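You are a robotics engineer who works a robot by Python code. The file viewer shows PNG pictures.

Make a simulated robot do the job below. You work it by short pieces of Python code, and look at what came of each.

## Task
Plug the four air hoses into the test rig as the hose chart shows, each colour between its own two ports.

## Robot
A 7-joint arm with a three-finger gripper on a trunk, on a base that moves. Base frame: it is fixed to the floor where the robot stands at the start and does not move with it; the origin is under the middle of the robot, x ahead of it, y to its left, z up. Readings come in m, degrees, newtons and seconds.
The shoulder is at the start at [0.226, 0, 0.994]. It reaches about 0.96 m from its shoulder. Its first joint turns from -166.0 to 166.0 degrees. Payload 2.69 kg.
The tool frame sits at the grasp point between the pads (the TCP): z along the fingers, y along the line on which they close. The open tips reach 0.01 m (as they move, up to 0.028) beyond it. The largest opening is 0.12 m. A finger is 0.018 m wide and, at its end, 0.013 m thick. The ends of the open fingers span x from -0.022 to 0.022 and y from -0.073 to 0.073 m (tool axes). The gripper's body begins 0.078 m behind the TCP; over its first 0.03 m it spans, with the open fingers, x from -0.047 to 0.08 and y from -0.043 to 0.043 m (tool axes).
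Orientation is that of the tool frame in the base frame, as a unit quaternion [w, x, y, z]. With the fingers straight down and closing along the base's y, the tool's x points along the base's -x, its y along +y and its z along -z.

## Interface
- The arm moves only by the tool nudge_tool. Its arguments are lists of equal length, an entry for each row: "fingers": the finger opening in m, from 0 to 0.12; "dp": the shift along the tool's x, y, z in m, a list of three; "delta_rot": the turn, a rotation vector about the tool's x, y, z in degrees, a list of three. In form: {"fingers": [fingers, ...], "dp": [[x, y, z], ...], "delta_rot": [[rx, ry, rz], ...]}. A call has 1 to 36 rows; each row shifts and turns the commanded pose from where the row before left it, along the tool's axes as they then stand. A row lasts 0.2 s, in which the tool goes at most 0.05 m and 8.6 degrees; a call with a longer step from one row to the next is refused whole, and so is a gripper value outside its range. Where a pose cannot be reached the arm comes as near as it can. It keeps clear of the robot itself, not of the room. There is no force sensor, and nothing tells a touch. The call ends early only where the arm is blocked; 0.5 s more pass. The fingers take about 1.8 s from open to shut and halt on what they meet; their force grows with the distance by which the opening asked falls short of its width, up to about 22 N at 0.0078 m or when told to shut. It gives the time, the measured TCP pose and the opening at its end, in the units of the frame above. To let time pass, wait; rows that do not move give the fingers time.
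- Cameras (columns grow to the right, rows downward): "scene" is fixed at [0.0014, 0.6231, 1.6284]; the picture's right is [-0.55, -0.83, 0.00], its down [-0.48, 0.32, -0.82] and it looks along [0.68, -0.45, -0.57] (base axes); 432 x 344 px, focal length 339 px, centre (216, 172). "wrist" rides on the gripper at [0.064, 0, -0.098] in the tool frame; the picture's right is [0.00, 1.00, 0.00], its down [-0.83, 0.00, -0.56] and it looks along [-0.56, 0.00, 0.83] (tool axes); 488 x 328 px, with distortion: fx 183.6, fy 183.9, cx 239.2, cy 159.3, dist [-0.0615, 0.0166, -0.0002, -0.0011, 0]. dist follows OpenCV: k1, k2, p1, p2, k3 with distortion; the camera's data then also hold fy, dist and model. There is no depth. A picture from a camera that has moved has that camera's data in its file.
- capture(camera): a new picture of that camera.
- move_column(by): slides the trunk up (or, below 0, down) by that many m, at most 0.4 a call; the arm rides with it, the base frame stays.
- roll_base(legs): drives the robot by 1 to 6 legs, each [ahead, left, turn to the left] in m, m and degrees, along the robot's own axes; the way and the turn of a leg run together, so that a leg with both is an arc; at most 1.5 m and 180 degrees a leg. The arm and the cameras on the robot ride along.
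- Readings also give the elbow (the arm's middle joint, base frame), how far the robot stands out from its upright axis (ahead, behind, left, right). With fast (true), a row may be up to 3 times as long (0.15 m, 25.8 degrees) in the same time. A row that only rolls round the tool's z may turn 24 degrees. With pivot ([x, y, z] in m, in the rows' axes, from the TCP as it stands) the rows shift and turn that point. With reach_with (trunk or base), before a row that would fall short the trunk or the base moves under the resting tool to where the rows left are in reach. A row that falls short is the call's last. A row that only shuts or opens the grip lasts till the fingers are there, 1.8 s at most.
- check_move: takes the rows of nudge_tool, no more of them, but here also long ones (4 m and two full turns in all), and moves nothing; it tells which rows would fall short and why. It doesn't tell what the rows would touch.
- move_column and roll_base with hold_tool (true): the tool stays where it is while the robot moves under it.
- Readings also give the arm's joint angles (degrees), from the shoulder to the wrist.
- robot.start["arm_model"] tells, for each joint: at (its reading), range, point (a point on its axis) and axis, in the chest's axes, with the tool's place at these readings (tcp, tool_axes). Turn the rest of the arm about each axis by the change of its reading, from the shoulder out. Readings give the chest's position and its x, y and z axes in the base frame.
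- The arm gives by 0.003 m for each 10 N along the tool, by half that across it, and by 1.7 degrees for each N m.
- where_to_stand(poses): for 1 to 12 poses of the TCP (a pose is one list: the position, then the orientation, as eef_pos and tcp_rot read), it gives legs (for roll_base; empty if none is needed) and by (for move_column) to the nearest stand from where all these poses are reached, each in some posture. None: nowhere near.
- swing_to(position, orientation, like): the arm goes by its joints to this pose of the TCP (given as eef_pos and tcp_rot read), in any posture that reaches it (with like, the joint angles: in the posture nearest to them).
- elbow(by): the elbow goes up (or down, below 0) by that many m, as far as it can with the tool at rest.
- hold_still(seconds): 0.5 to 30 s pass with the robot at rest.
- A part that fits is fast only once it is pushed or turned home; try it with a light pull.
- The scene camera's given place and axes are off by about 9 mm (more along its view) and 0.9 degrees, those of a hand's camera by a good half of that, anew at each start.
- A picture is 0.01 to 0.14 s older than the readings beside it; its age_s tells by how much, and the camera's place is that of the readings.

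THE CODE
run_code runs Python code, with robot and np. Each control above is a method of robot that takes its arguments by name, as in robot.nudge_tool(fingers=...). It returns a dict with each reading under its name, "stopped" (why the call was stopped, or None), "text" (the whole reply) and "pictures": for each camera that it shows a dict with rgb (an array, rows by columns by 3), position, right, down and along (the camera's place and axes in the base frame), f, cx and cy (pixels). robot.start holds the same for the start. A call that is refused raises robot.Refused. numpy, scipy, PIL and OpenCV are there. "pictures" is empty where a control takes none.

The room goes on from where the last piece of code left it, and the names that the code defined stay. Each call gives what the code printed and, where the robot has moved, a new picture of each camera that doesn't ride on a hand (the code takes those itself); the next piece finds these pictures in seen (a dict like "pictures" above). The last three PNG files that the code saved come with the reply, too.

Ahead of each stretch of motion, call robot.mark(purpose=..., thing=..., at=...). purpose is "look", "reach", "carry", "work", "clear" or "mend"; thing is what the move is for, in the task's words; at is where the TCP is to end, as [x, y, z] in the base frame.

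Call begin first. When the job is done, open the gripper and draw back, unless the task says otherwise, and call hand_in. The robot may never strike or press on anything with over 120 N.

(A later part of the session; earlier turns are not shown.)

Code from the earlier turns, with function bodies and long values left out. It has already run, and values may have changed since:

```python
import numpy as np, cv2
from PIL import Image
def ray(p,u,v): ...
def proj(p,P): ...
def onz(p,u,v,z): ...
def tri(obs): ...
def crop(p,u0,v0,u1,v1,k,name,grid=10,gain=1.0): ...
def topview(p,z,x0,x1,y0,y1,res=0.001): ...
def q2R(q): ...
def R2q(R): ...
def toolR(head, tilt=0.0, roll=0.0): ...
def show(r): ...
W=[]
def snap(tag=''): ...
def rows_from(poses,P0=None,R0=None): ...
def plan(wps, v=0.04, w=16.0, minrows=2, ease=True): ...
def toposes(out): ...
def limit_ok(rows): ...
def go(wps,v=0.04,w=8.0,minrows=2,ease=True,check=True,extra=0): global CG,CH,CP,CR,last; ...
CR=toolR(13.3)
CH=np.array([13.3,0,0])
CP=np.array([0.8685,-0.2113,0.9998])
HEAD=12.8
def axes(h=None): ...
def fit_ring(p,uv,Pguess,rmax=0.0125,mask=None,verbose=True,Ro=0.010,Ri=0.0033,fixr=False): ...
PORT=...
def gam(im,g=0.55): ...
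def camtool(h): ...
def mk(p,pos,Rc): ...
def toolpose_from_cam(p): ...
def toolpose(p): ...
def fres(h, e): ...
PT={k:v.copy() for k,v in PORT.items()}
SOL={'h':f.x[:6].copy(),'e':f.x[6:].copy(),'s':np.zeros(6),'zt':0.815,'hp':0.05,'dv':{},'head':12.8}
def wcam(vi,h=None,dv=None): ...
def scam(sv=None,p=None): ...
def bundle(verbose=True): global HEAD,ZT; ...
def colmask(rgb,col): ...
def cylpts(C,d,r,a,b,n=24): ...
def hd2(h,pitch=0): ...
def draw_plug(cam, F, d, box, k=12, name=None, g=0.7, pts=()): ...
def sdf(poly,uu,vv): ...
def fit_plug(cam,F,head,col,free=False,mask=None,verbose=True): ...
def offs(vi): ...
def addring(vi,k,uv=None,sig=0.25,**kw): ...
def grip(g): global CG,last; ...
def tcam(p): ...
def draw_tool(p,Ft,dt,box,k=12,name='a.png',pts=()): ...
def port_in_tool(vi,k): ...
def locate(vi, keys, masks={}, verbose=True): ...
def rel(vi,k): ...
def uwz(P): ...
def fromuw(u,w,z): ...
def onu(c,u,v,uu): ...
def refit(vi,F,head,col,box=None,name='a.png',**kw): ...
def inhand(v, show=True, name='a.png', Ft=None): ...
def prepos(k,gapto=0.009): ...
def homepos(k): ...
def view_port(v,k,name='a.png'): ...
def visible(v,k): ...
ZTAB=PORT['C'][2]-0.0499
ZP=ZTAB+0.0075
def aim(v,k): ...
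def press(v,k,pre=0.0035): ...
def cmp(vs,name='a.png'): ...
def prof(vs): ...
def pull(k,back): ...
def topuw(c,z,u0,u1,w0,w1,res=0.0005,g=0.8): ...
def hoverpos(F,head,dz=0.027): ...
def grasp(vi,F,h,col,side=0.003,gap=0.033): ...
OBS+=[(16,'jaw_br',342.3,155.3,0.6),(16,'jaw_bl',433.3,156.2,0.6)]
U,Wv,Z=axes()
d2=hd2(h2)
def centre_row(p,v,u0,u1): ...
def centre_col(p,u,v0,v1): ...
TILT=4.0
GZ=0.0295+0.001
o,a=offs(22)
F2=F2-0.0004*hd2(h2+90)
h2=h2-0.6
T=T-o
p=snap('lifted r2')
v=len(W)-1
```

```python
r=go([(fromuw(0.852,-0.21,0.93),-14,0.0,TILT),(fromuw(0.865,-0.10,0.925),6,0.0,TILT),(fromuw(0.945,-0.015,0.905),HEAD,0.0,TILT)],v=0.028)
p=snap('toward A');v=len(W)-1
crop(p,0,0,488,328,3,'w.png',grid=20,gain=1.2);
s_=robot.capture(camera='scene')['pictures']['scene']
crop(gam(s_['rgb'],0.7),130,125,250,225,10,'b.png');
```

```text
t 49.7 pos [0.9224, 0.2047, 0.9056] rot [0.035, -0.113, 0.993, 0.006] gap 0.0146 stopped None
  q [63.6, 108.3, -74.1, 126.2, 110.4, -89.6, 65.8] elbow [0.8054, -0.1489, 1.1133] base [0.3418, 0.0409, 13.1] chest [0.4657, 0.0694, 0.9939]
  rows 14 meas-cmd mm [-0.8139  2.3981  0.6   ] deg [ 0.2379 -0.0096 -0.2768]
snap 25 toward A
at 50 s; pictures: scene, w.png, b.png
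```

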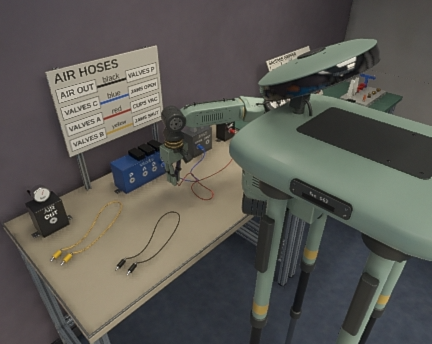

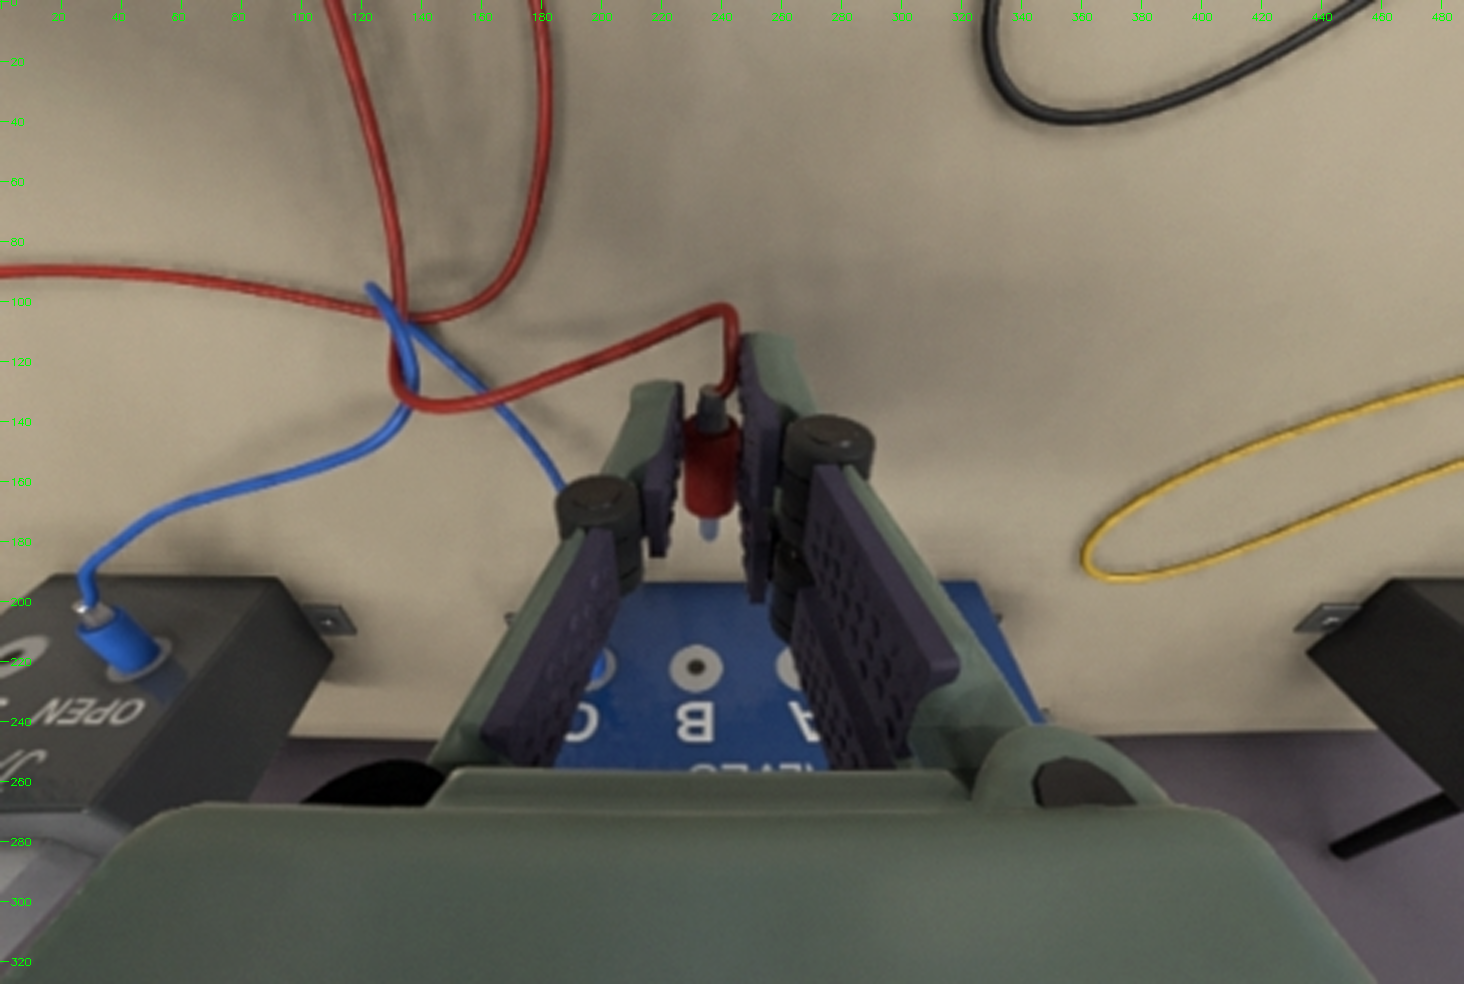

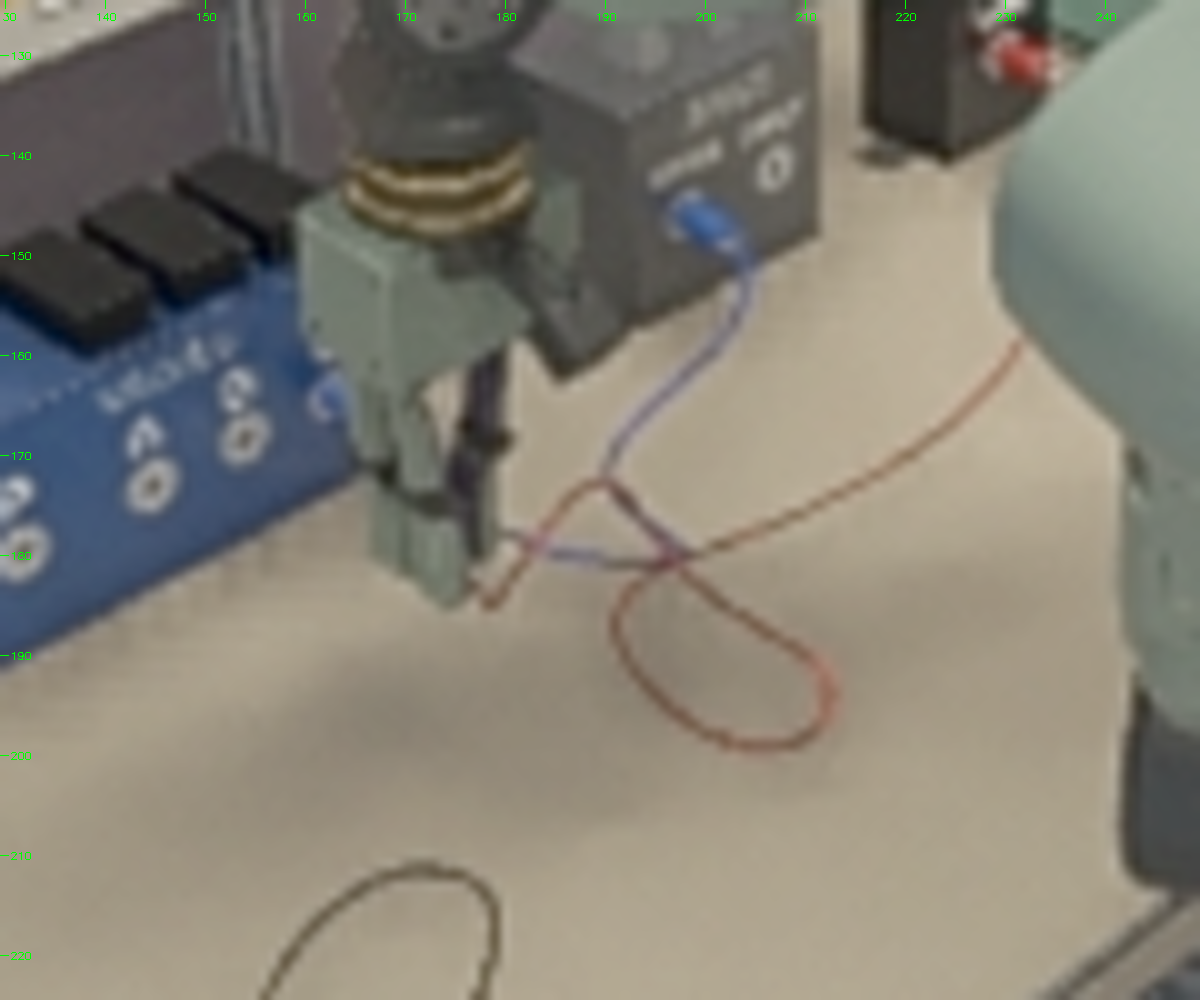

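```python
T=prepos('A')-np.array([0.0,0.0008,0])
r=go([(fromuw(1.0,0.02,T[2]+0.002),HEAD,0.0,TILT),(T,HEAD,0.0,TILT)],v=0.022)
p=snap('before A');v=len(W)-1;print(offs(v),[k for k in PORT if visible(v,k)])
addring(v,'A',mask=lambda u,v:(u<246)&(v>180))
view_port(v,'A');crop(p,0,0,488,328,3,'w.png',grid=20,gain=1.2);
Image.fromarray(np.hstack([crop(gam(W[i]['rgb'],0.55),222,122,251,192,13,None) for i in (10,16,23,v)])).save('b.png')
```

```text
t 51.4 pos [0.9936, 0.261, 0.8917] rot [0.036, -0.117, 0.992, 0.001] gap 0.0146 stopped None
  q [50.0, 108.0, -81.8, 111.2, 105.9, -89.1, 62.4] elbow [0.8584, -0.0827, 1.11] base [0.3418, 0.0409, 13.1] chest [0.4669, 0.0701, 0.9941]
  rows 6 meas-cmd mm [1.2793 1.5171 0.1454] deg [-0.3332 -0.1955  0.1712]
snap 26 before A
(array([0.0017, 0.0011, 0.0003]), array([-0.3166, -0.1341,  0.3438])) ['C']
ring [236.3 183.1] -> [236.56 184.08] R [11.27  3.62] rms 3.2
at 51 s; pictures: scene, a.png, w.png, b.png
```

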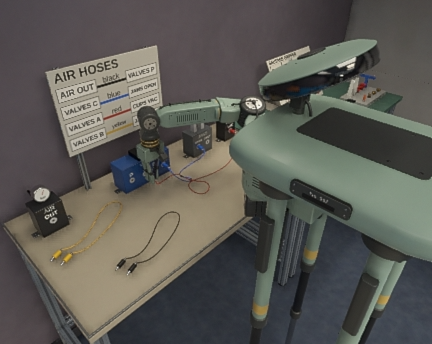

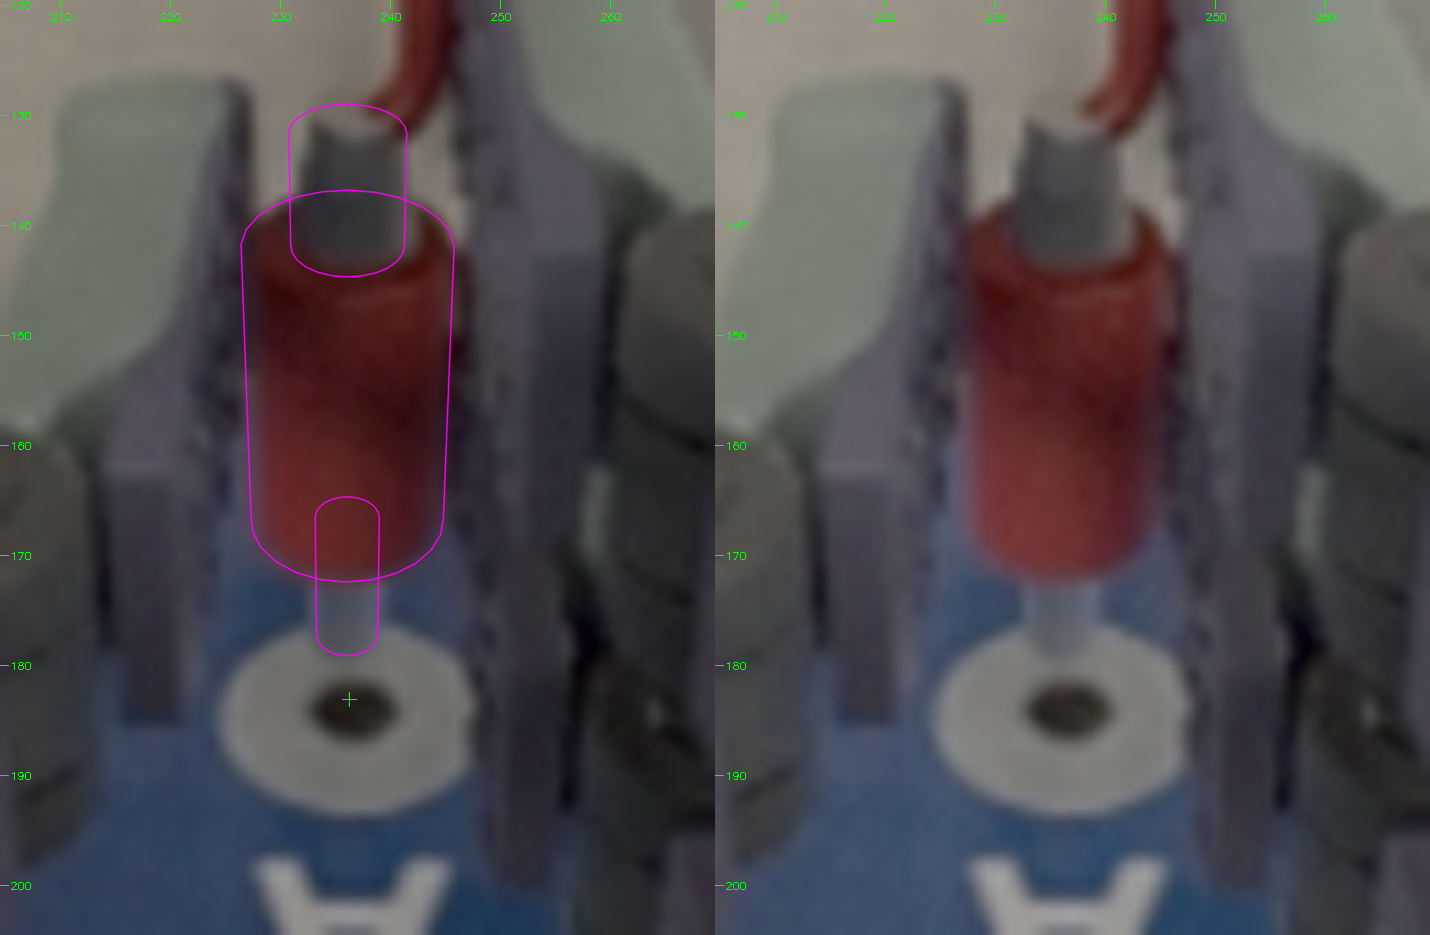

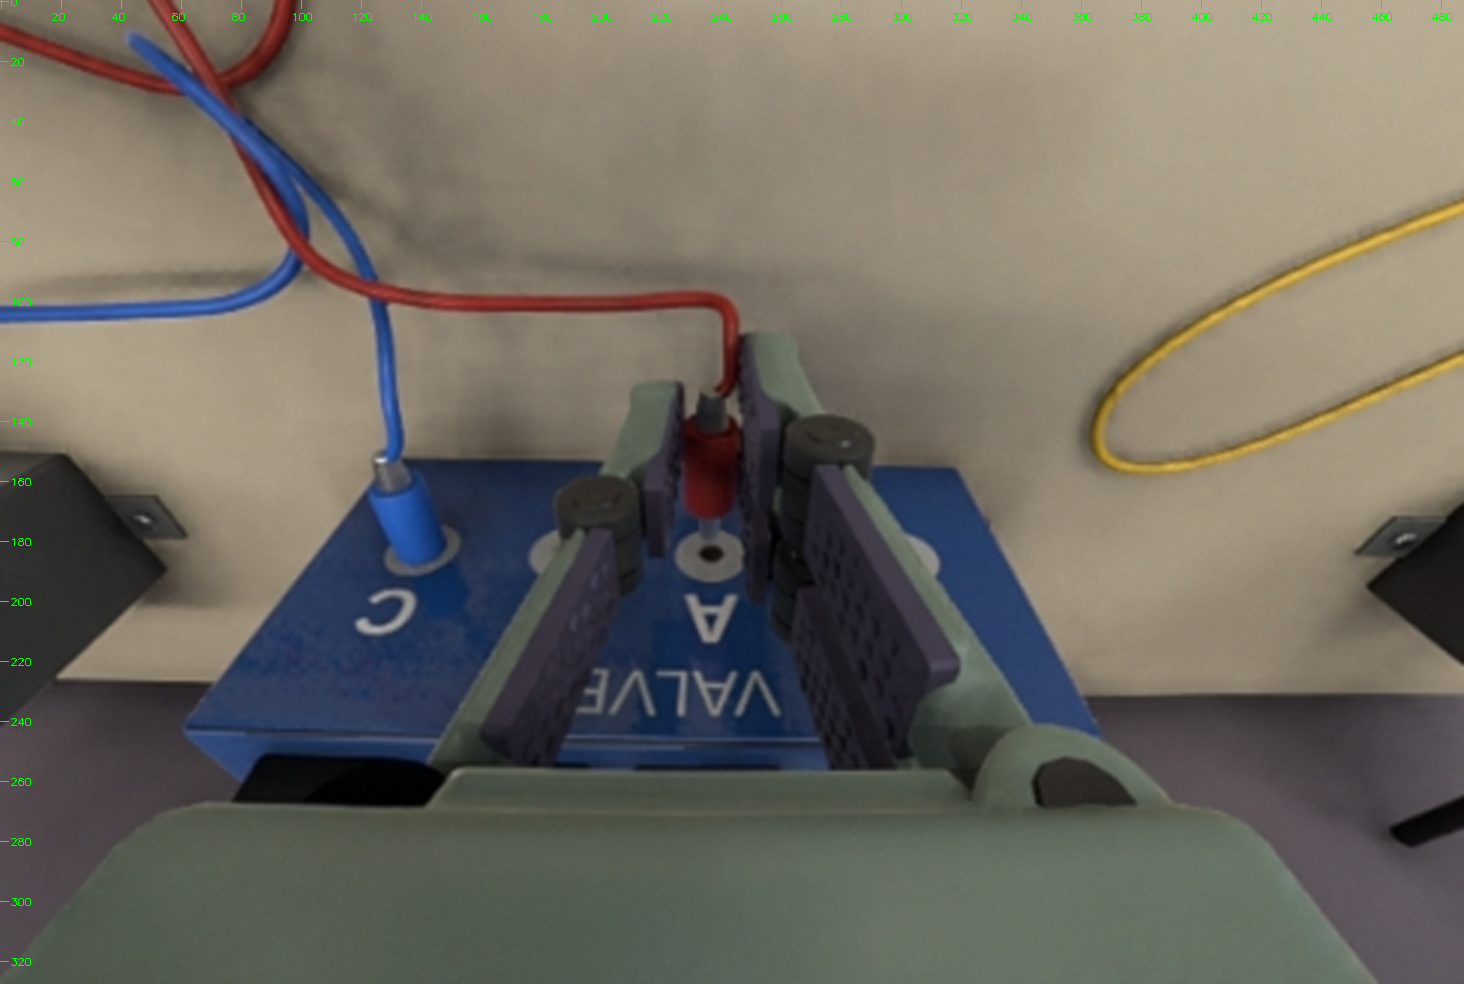

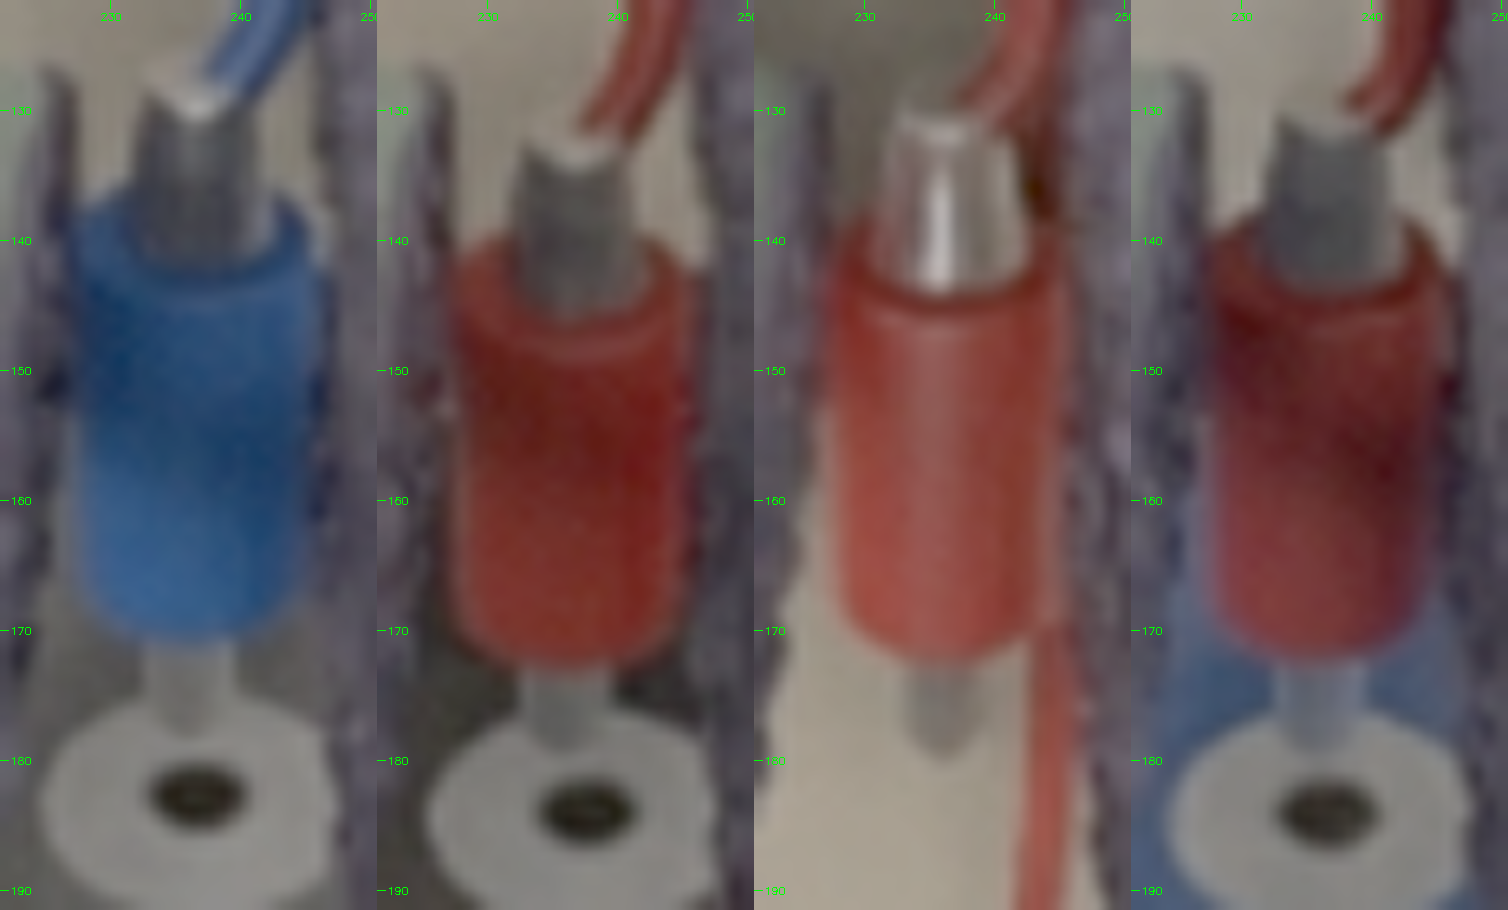

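```python
OBS+=[(26,'val_bl',318,155.7,0.6),(26,'jaw_bl',21.3,150.8,0.6),(26,'bolt',47.3,173,0.7)]
addring(25,'B')
fb=bundle(False);U,Wv,Z=axes();print(offs(26),SOL['dv'][26],uwz(PORT['A']))
Ft=np.array([-0.0264,-0.0003,0.0253])
robot.mark(purpose='work',thing='push red hose plug into VALVES A',at=homepos('A'))
v=press(26,'A',pre=0.0042);print(offs(v),rel(v,'A'))
cmp([12,18,v]);prof([18,v]);crop(W[v],0,0,488,328,3,'w.png',grid=20,gain=1.2);
```

```text
ring [231.4 220.9] -> [231.63 222.01] R [11.05  3.66] rms 3.5
(array([ 0.0014,  0.0009, -0.0003]), array([-0.3014, -0.1046,  0.3362])) [-0.306  -0.2125 -0.5607  0.0152  0.0295 -0.0076] [1.0761 0.0266 0.8682]
port in tool [-47.4147   0.2017  26.4875] ahead 21.0 lateral [-0.02  0.64 -0.29] axis err deg [0.03 0.03 0.38]
t 52.9 pos [1.0141, 0.2664, 0.8928] rot [0.03, -0.118, 0.993, 0.001] gap 0.0146 stopped None
  q [47.6, 107.9, -83.4, 106.5, 105.9, -89.6, 59.8] elbow [0.8665, -0.0704, 1.1085] base [0.3418, 0.0409, 13.1] chest [0.4662, 0.0696, 0.994]
  rows 7 meas-cmd mm [-2.6842  0.6614  0.9665] deg [-0.4167  0.4905  0.2743]
snap 27 home A
(array([-0.0032,  0.0001,  0.0008]), array([-0.4181,  0.5295,  0.3461])) [-27.09  -0.45  26.09]
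18 [52. 52. 51. 47. 40. 40. 44. 41. 18.  7.  7.  8.  8.  7.]
27 [54. 53. 52. 45. 38. 31. 26. 28. 26. 14. 11. 11. 11. 11.]
at 53 s; pictures: scene, a.png, w.png
```

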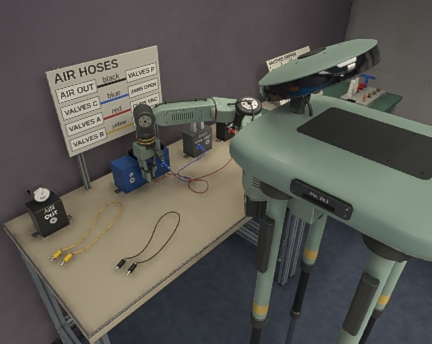

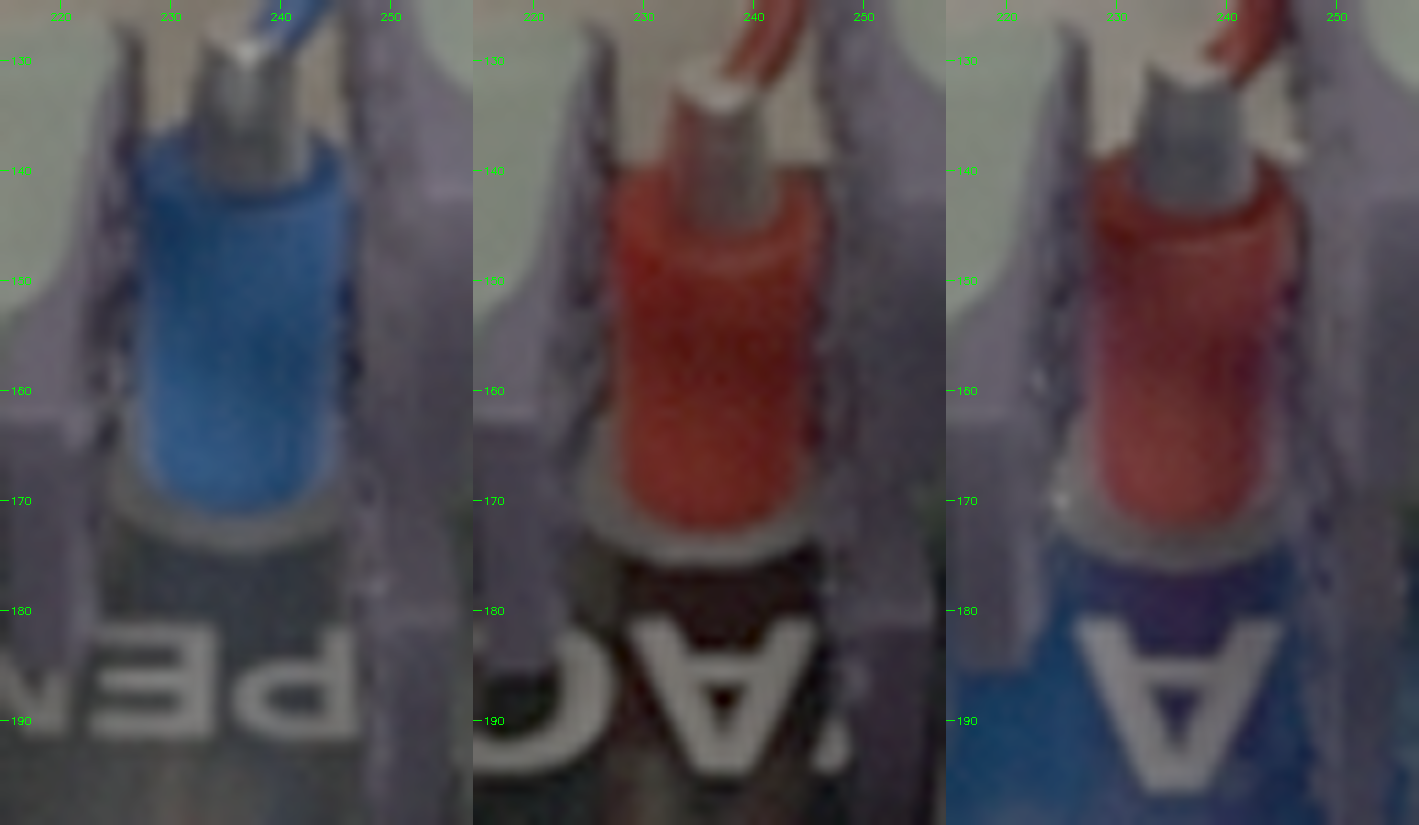

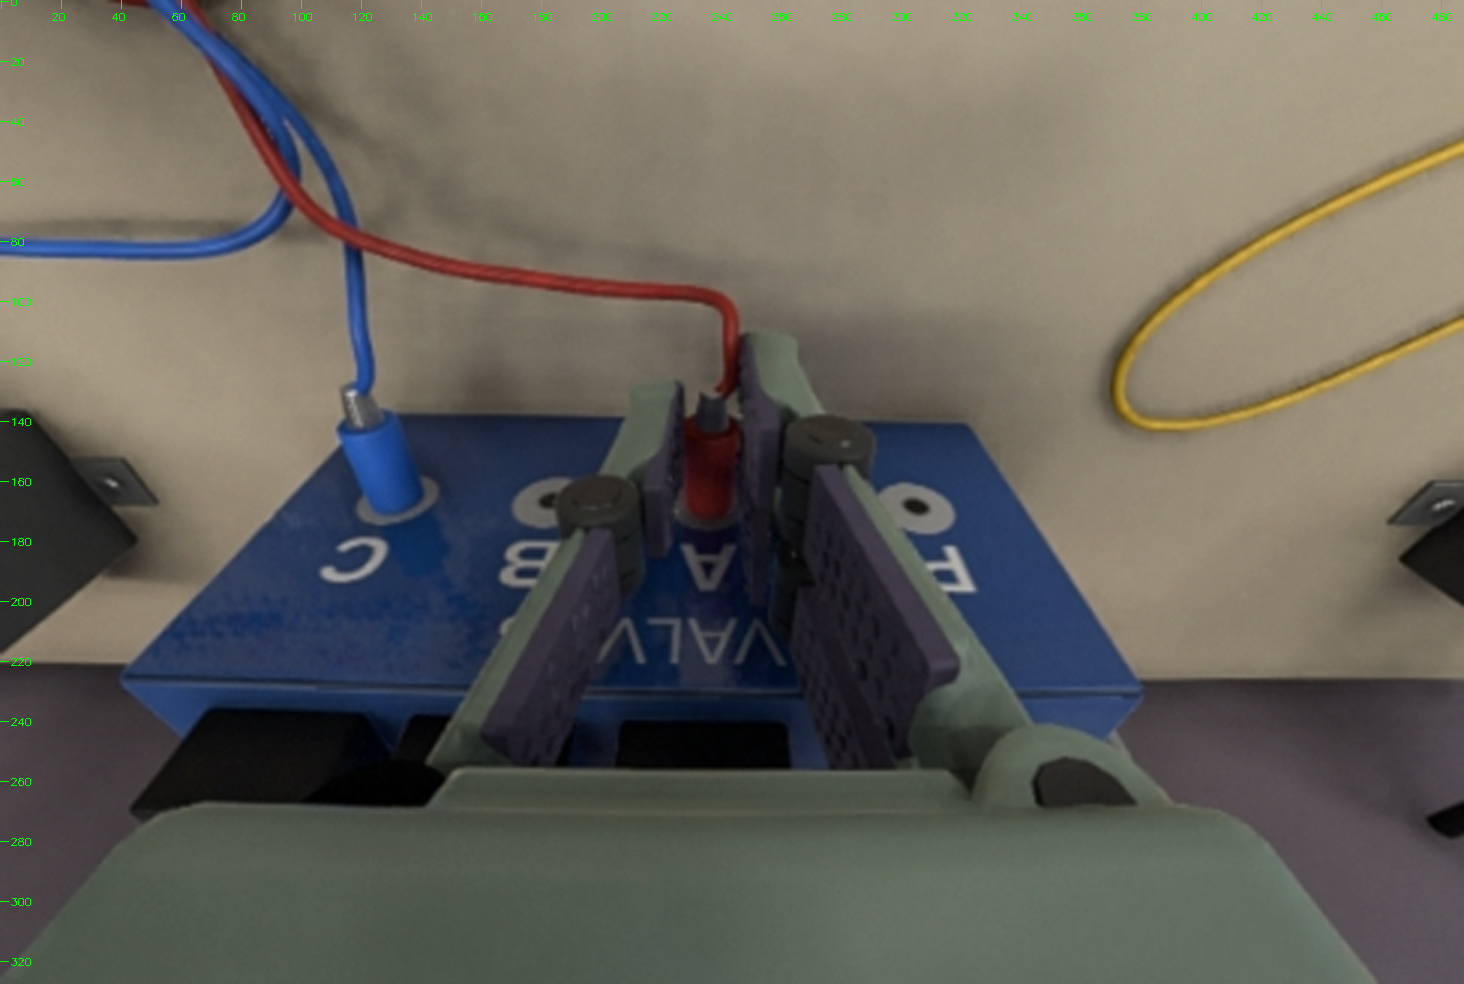

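```python
v=pull('VALVES A',0.0066);print(offs(v),rel(v,'A'))
cmp([27,v]);prof([27,v])
sc=scam(p=seen['scene'])
Image.fromarray(topuw(sc,ZTAB+0.003,0.66,1.14,-0.25,0.52,res=0.0006)).save('top.png')
for k in ['y1','y2']: print(k,uwz(PT[k]))
```

```text
t 53.8 pos [1.0115, 0.2652, 0.8903] rot [0.038, -0.119, 0.992, 0.004] gap 0.0146 stopped None
  q [48.3, 107.8, -83.0, 107.7, 105.2, -88.9, 60.4] elbow [0.8632, -0.0756, 1.1068] base [0.3421, 0.041, 13.1] chest [0.4668, 0.0695, 0.9939]
  rows 4 meas-cmd mm [ 1.1408  0.9712 -1.5335] deg [ 0.0267 -0.3842  0.4096]
snap 28 pull VALVES A
(array([ 0.0026,  0.0015, -0.001 ]), array([ 0.0427, -0.3869,  0.5185])) [-27.43  -0.67  24.8 ]
27 [54. 53. 52. 45. 38. 31. 26. 28. 26. 14. 11. 11. 11. 11.]
28 [52. 52. 50. 45. 38. 31. 28. 28. 28. 13.  9.  9.  9.  9.]
y1 [0.9703 0.4408 0.8272]
y2 [0.9344 0.4253 0.8273]
at 54 s; pictures: scene, a.png, top.png
```

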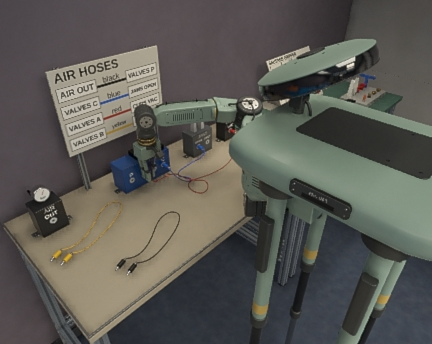

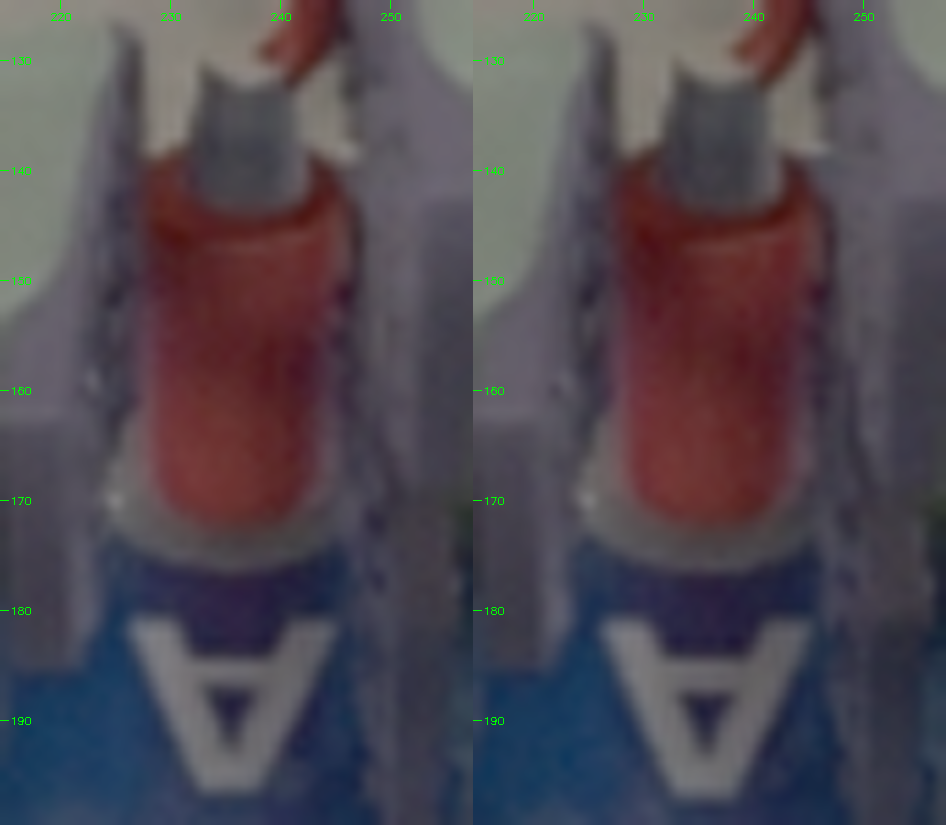

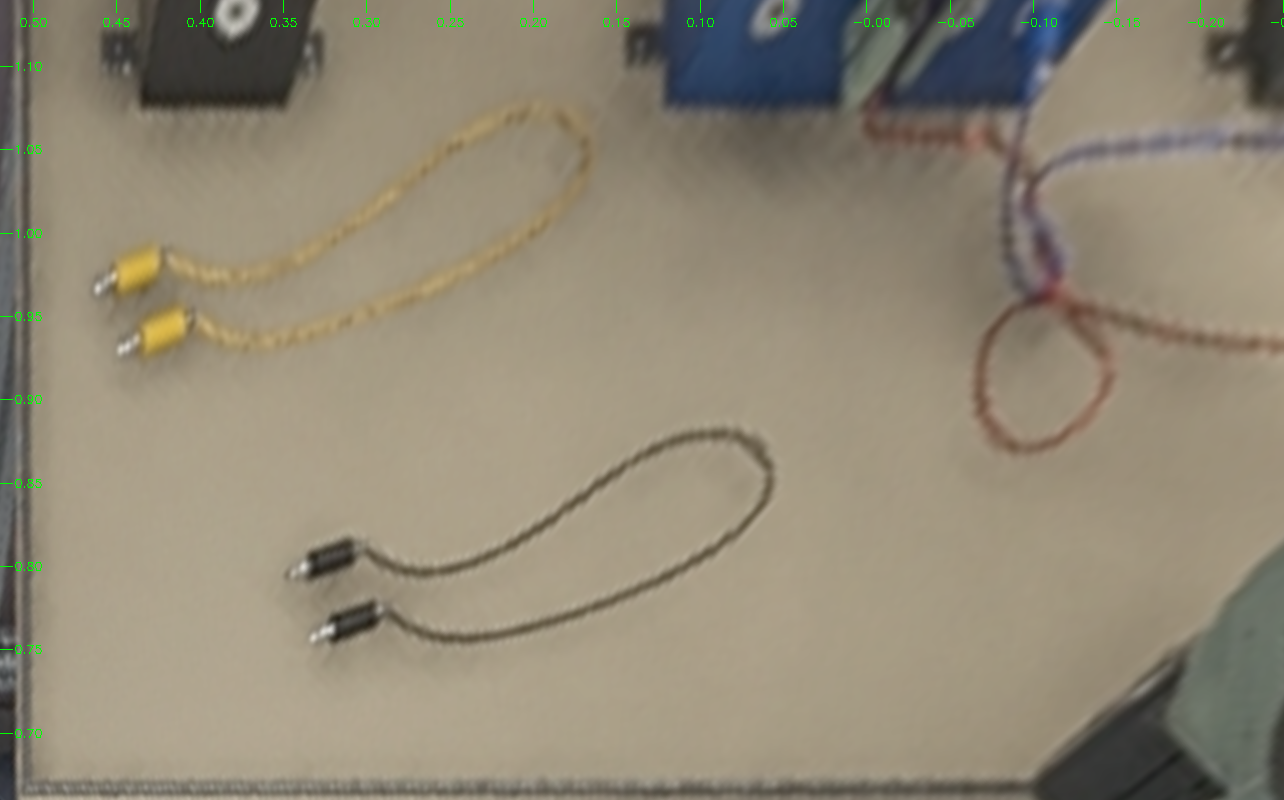

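```python
robot.mark(purpose='clear',thing='red hose plug in VALVES A',at=[float(x) for x in CP+np.array([0,0,0.025])])
grip(0.032)
hy=123.5;Fy2=PT['y2']+0.0125*hd2(hy);Fy2[2]=ZP
FD=0.0245
T=hoverpos(Fy2,hy,0.03)
robot.mark(purpose='reach',thing='yellow hose plug',at=[float(x) for x in hoverpos(Fy2,hy,0)])
w1=CP+0.025*Z-0.008*U
w2=fromuw(0.99,0.17,0.925);w3=fromuw(0.945,0.38,0.90)
r=go([(w1,CH[0],0.032,TILT),(w2,58,0.033,TILT),(w3,113,0.033,TILT),(T,hy,0.033,TILT)],v=0.035,w=8.2)
p=snap('above y2');v=len(W)-1;print(offs(v))
F2,h2=refit(v,Fy2,hy,'yellow')
crop(p,0,0,488,328,3,'w.png',grid=20,gain=1.2);
```

```text
t 54.6 pos [1.0087, 0.2646, 0.8927] rot [0.035, -0.118, 0.992, 0.007] gap 0.0318 stopped None
  q [48.7, 107.7, -82.6, 108.0, 105.6, -89.0, 60.4] elbow [0.8609, -0.0763, 1.1077] base [0.3418, 0.0409, 13.1] chest [0.466, 0.069, 0.9944]
t 58.2 pos [0.8164, 0.6206, 0.8768] rot [-0.013, 0.881, -0.473, -0.028] gap 0.0327 stopped None
  q [-8.2, 101.4, -85.1, 81.3, 102.0, -93.1, -19.5] elbow [0.8758, 0.2559, 1.0663] base [0.3418, 0.0409, 13.1] chest [0.466, 0.0686, 0.9912]
  rows 16 meas-cmd mm [-2.5638  3.0152 -2.0177] deg [-0.5045 -0.0883  0.0454]
snap 29 above y2
(array([-0.0023,  0.0029, -0.0018]), array([-0.4217, -0.0626,  0.1821]))
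plug F [0.8082 0.638  0.8258] head 126.1 [] rms 0.10
at 58 s; pictures: scene, a.png, w.png
```

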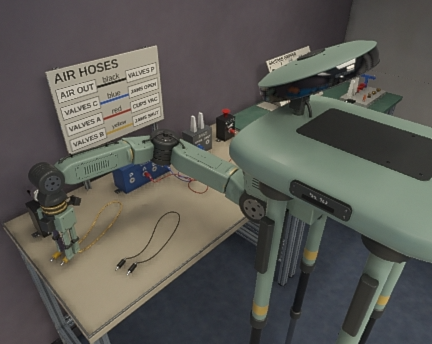

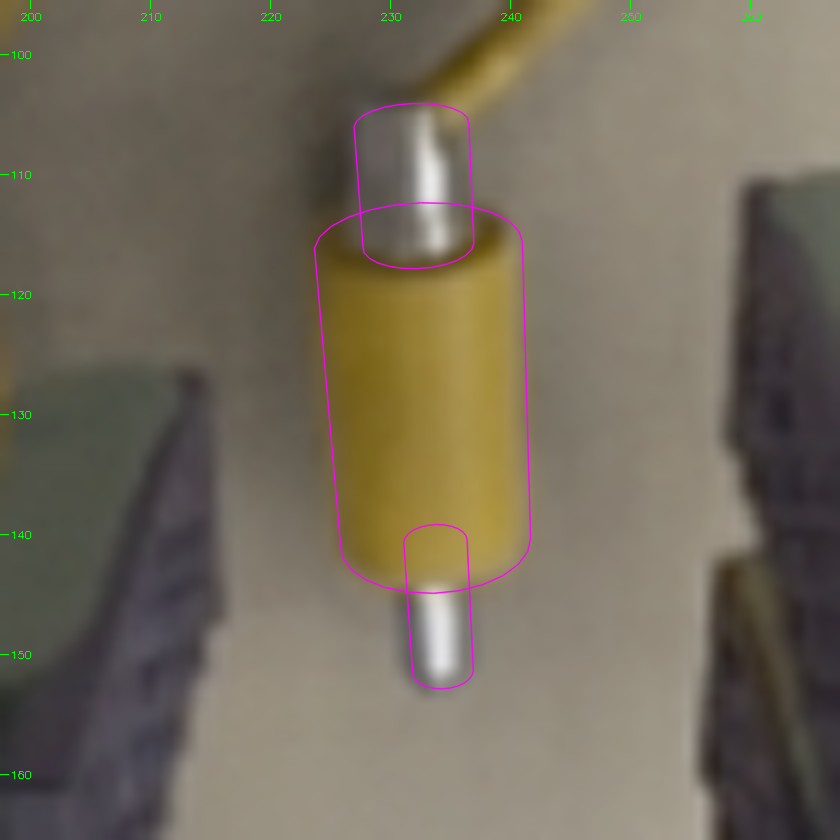

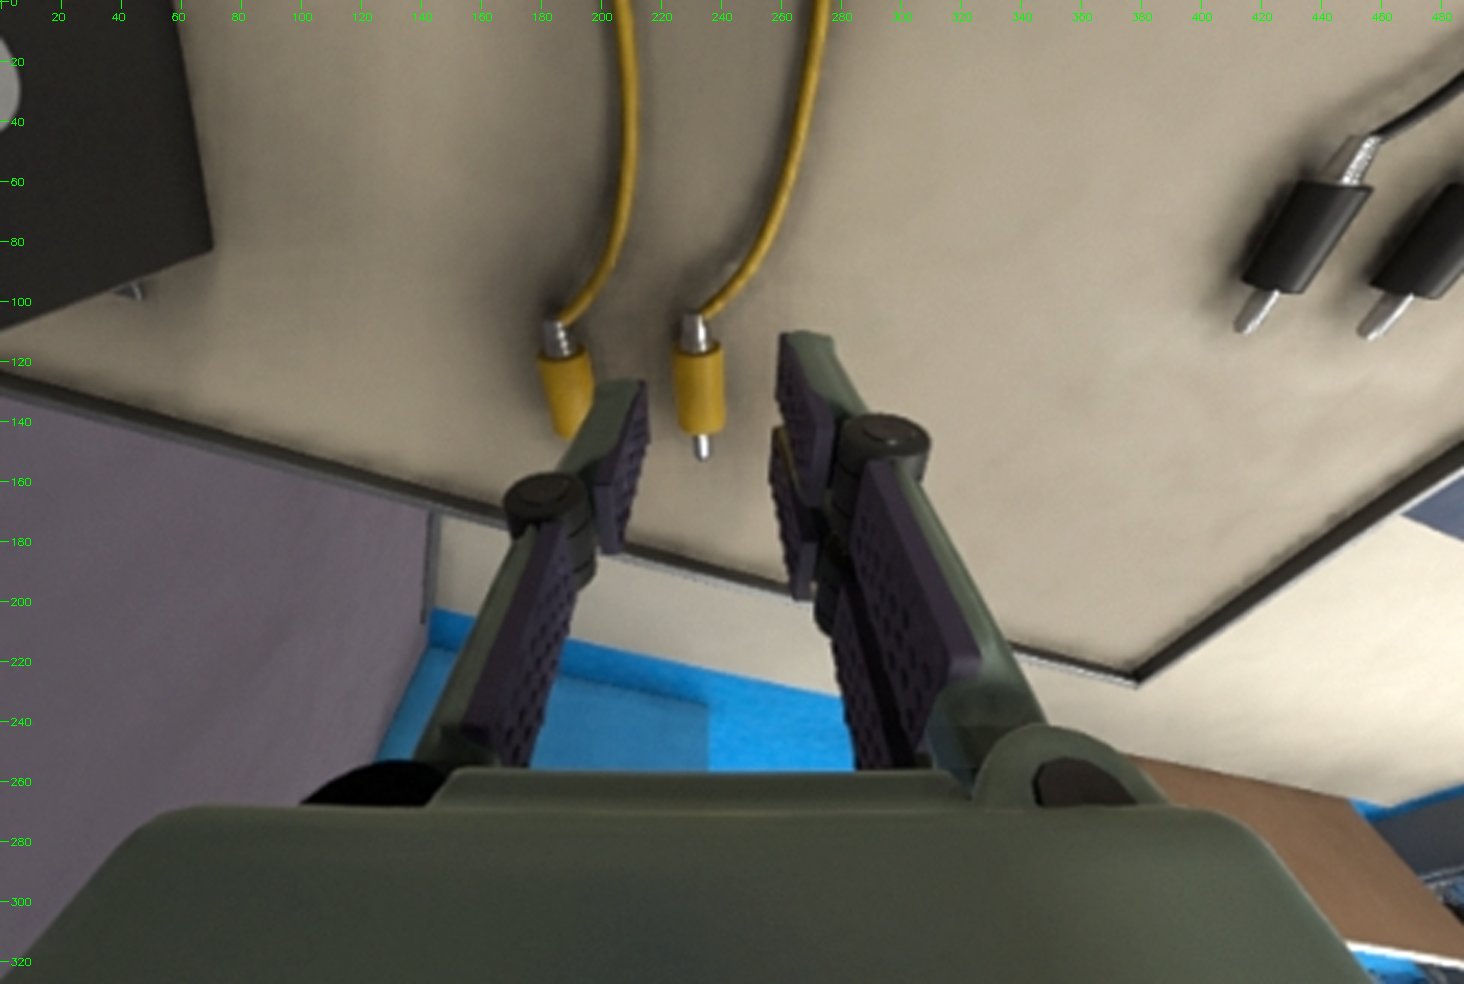

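```python
def grasp(vi,F,h,col,side=0.004,gap=0.034):
    c=wcam(vi);o,a=offs(vi);o=o.copy();o[2]=0.5*o[2]+0.5*0.0015
    T=F-FD*hd2(h);T[2]=ZTAB+GZ;T=T-o;n=hd2(h+90)
    print('shift mm',CR.T@(T-CP)*1000)
    T1=T+side*n+0.0003*Z
    if side: r=go([(T1,h-a[2],gap,TILT),(T,h-a[2],gap-0.010,TILT)],v=0.016,minrows=5)
    else: r=go([(T,h-a[2],gap,TILT)],v=0.02)
    if r is None: return
    r=grip(0.0)
    p=snap('gripped '+col);v=len(W)-1
    return v
FD=0.024
v=grasp(29,F2,h2-0.8,'yellow');print(offs(v),wcam(v)['P'][2]-ZTAB-0.0295)
Image.fromarray(np.hstack([crop(gam(W[i]['rgb'],0.55),222,122,251,192,13,None) for i in (9,15,23,v)])).save('b.png')
```

```text
shift mm [ 6.8517 -3.349  29.4688]
t 59.5 pos [0.8231, 0.6164, 0.8482] rot [-0.012, 0.888, -0.459, -0.029] gap 0.0248 stopped None
  q [-7.1, 98.7, -86.1, 82.6, 99.8, -91.7, -21.6] elbow [0.8831, 0.2492, 1.0499] base [0.3418, 0.0409, 13.1] chest [0.4658, 0.0684, 0.9913]
  rows 5 meas-cmd mm [-1.2944  0.9523 -0.7428] deg [-0.5155  0.0083  0.2126]
t 60.3 pos [0.8226, 0.6176, 0.8487] rot [-0.016, 0.888, -0.458, -0.029] gap 0.0148 stopped None
  q [-7.0, 98.7, -86.1, 83.0, 99.5, -91.3, -21.4] elbow [0.8831, 0.2492, 1.0499] base [0.3418, 0.0409, 13.1] chest [0.4659, 0.0684, 0.9912]
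snap 30 gripped yellow
(array([-0.001 ,  0.002 , -0.0004]), array([-0.1147, -0.21  ,  0.417 ])) 0.0007469220334928861
at 60 s; pictures: scene, b.png
```

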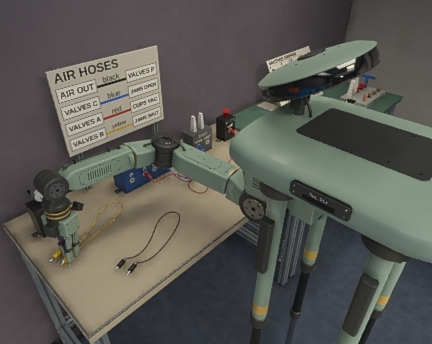

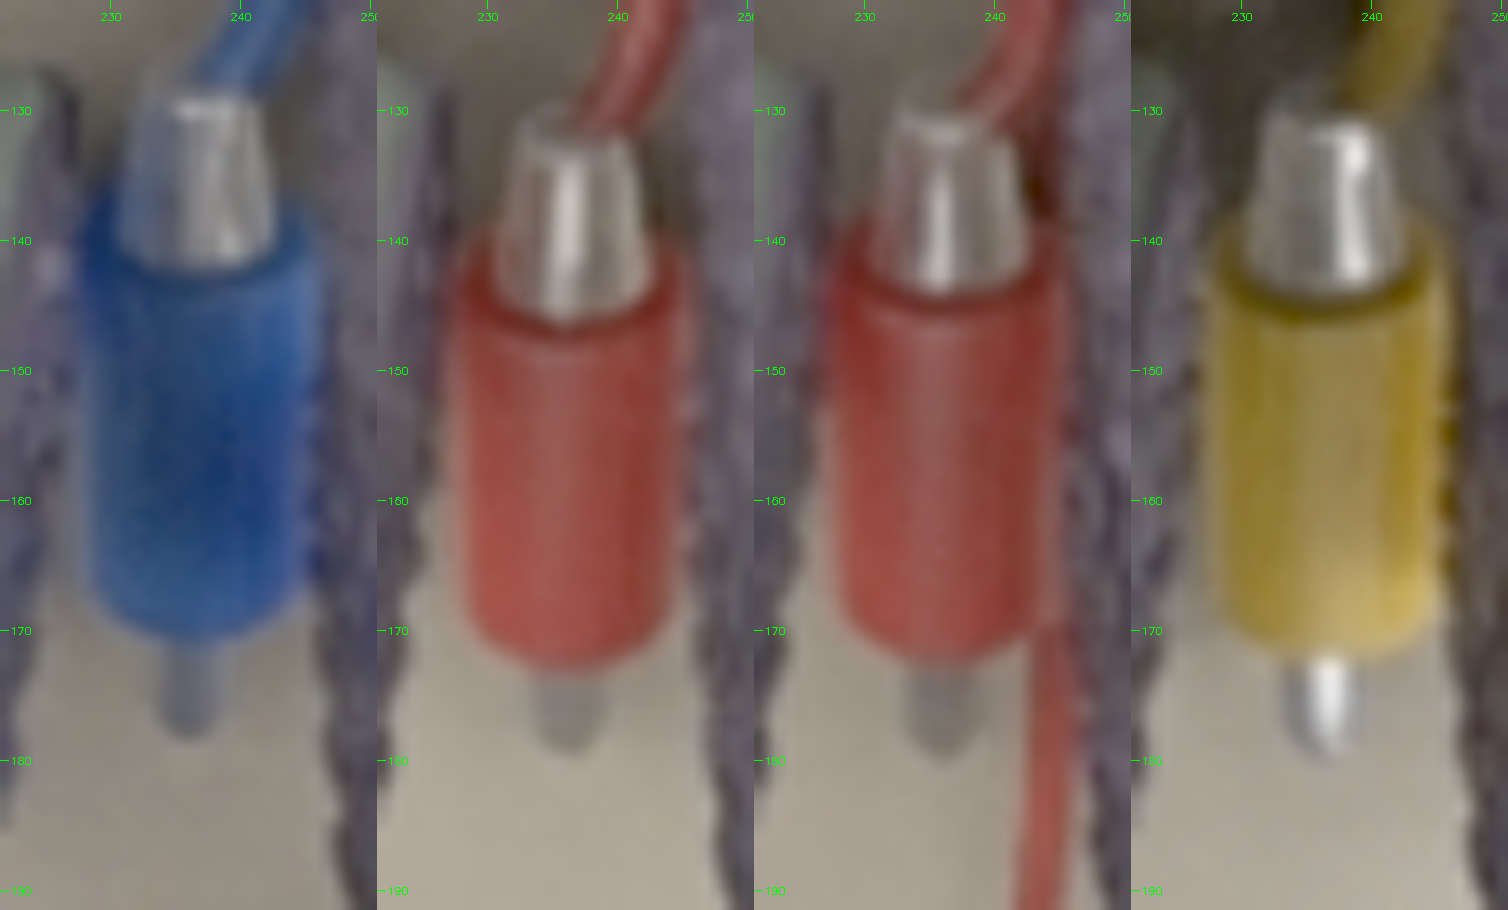

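```python
Ft=np.array([-0.0262,-0.0003,0.0251])
robot.mark(purpose='carry',thing='yellow hose plug to VALVES B',at=homepos('B'))
T=prepos('B',0.008)
w1=CP+0.03*Z-0.008*Wv
w2=fromuw(0.955,0.27,0.935);w3=fromuw(0.995,0.06,0.935)
r=go([(w1,CH[0]-6,0.0,TILT),(w2,72,0.0,TILT),(w3,22,0.0,TILT),(T+0.022*Z-0.001*U,HEAD-0.2,0.0,TILT)],v=0.034,w=8)
p=snap('over B');v=len(W)-1;print(offs(v))
crop(p,0,0,488,328,3,'w.png',grid=20,gain=1.2);
s_=robot.capture(camera='scene')['pictures']['scene']
crop(gam(s_['rgb'],0.7),40,140,240,280,7,'b.png');
```

```text
t 64.3 pos [1.0032, 0.2182, 0.9119] rot [0.035, -0.115, 0.993, 0.004] gap 0.0148 stopped None
  q [55.1, 104.8, -76.4, 110.7, 105.3, -94.9, 58.4] elbow [0.843, -0.1105, 1.0916] base [0.3418, 0.0409, 13.1] chest [0.4653, 0.0691, 0.9923]
  rows 18 meas-cmd mm [-0.2385  1.4028 -1.1269] deg [ 0.0024 -0.037   0.1882]
snap 31 over B
(array([-0.0001,  0.0012, -0.0007]), array([0.0055, 0.017 , 0.2218]))
at 64 s; pictures: scene, w.png, b.png
```

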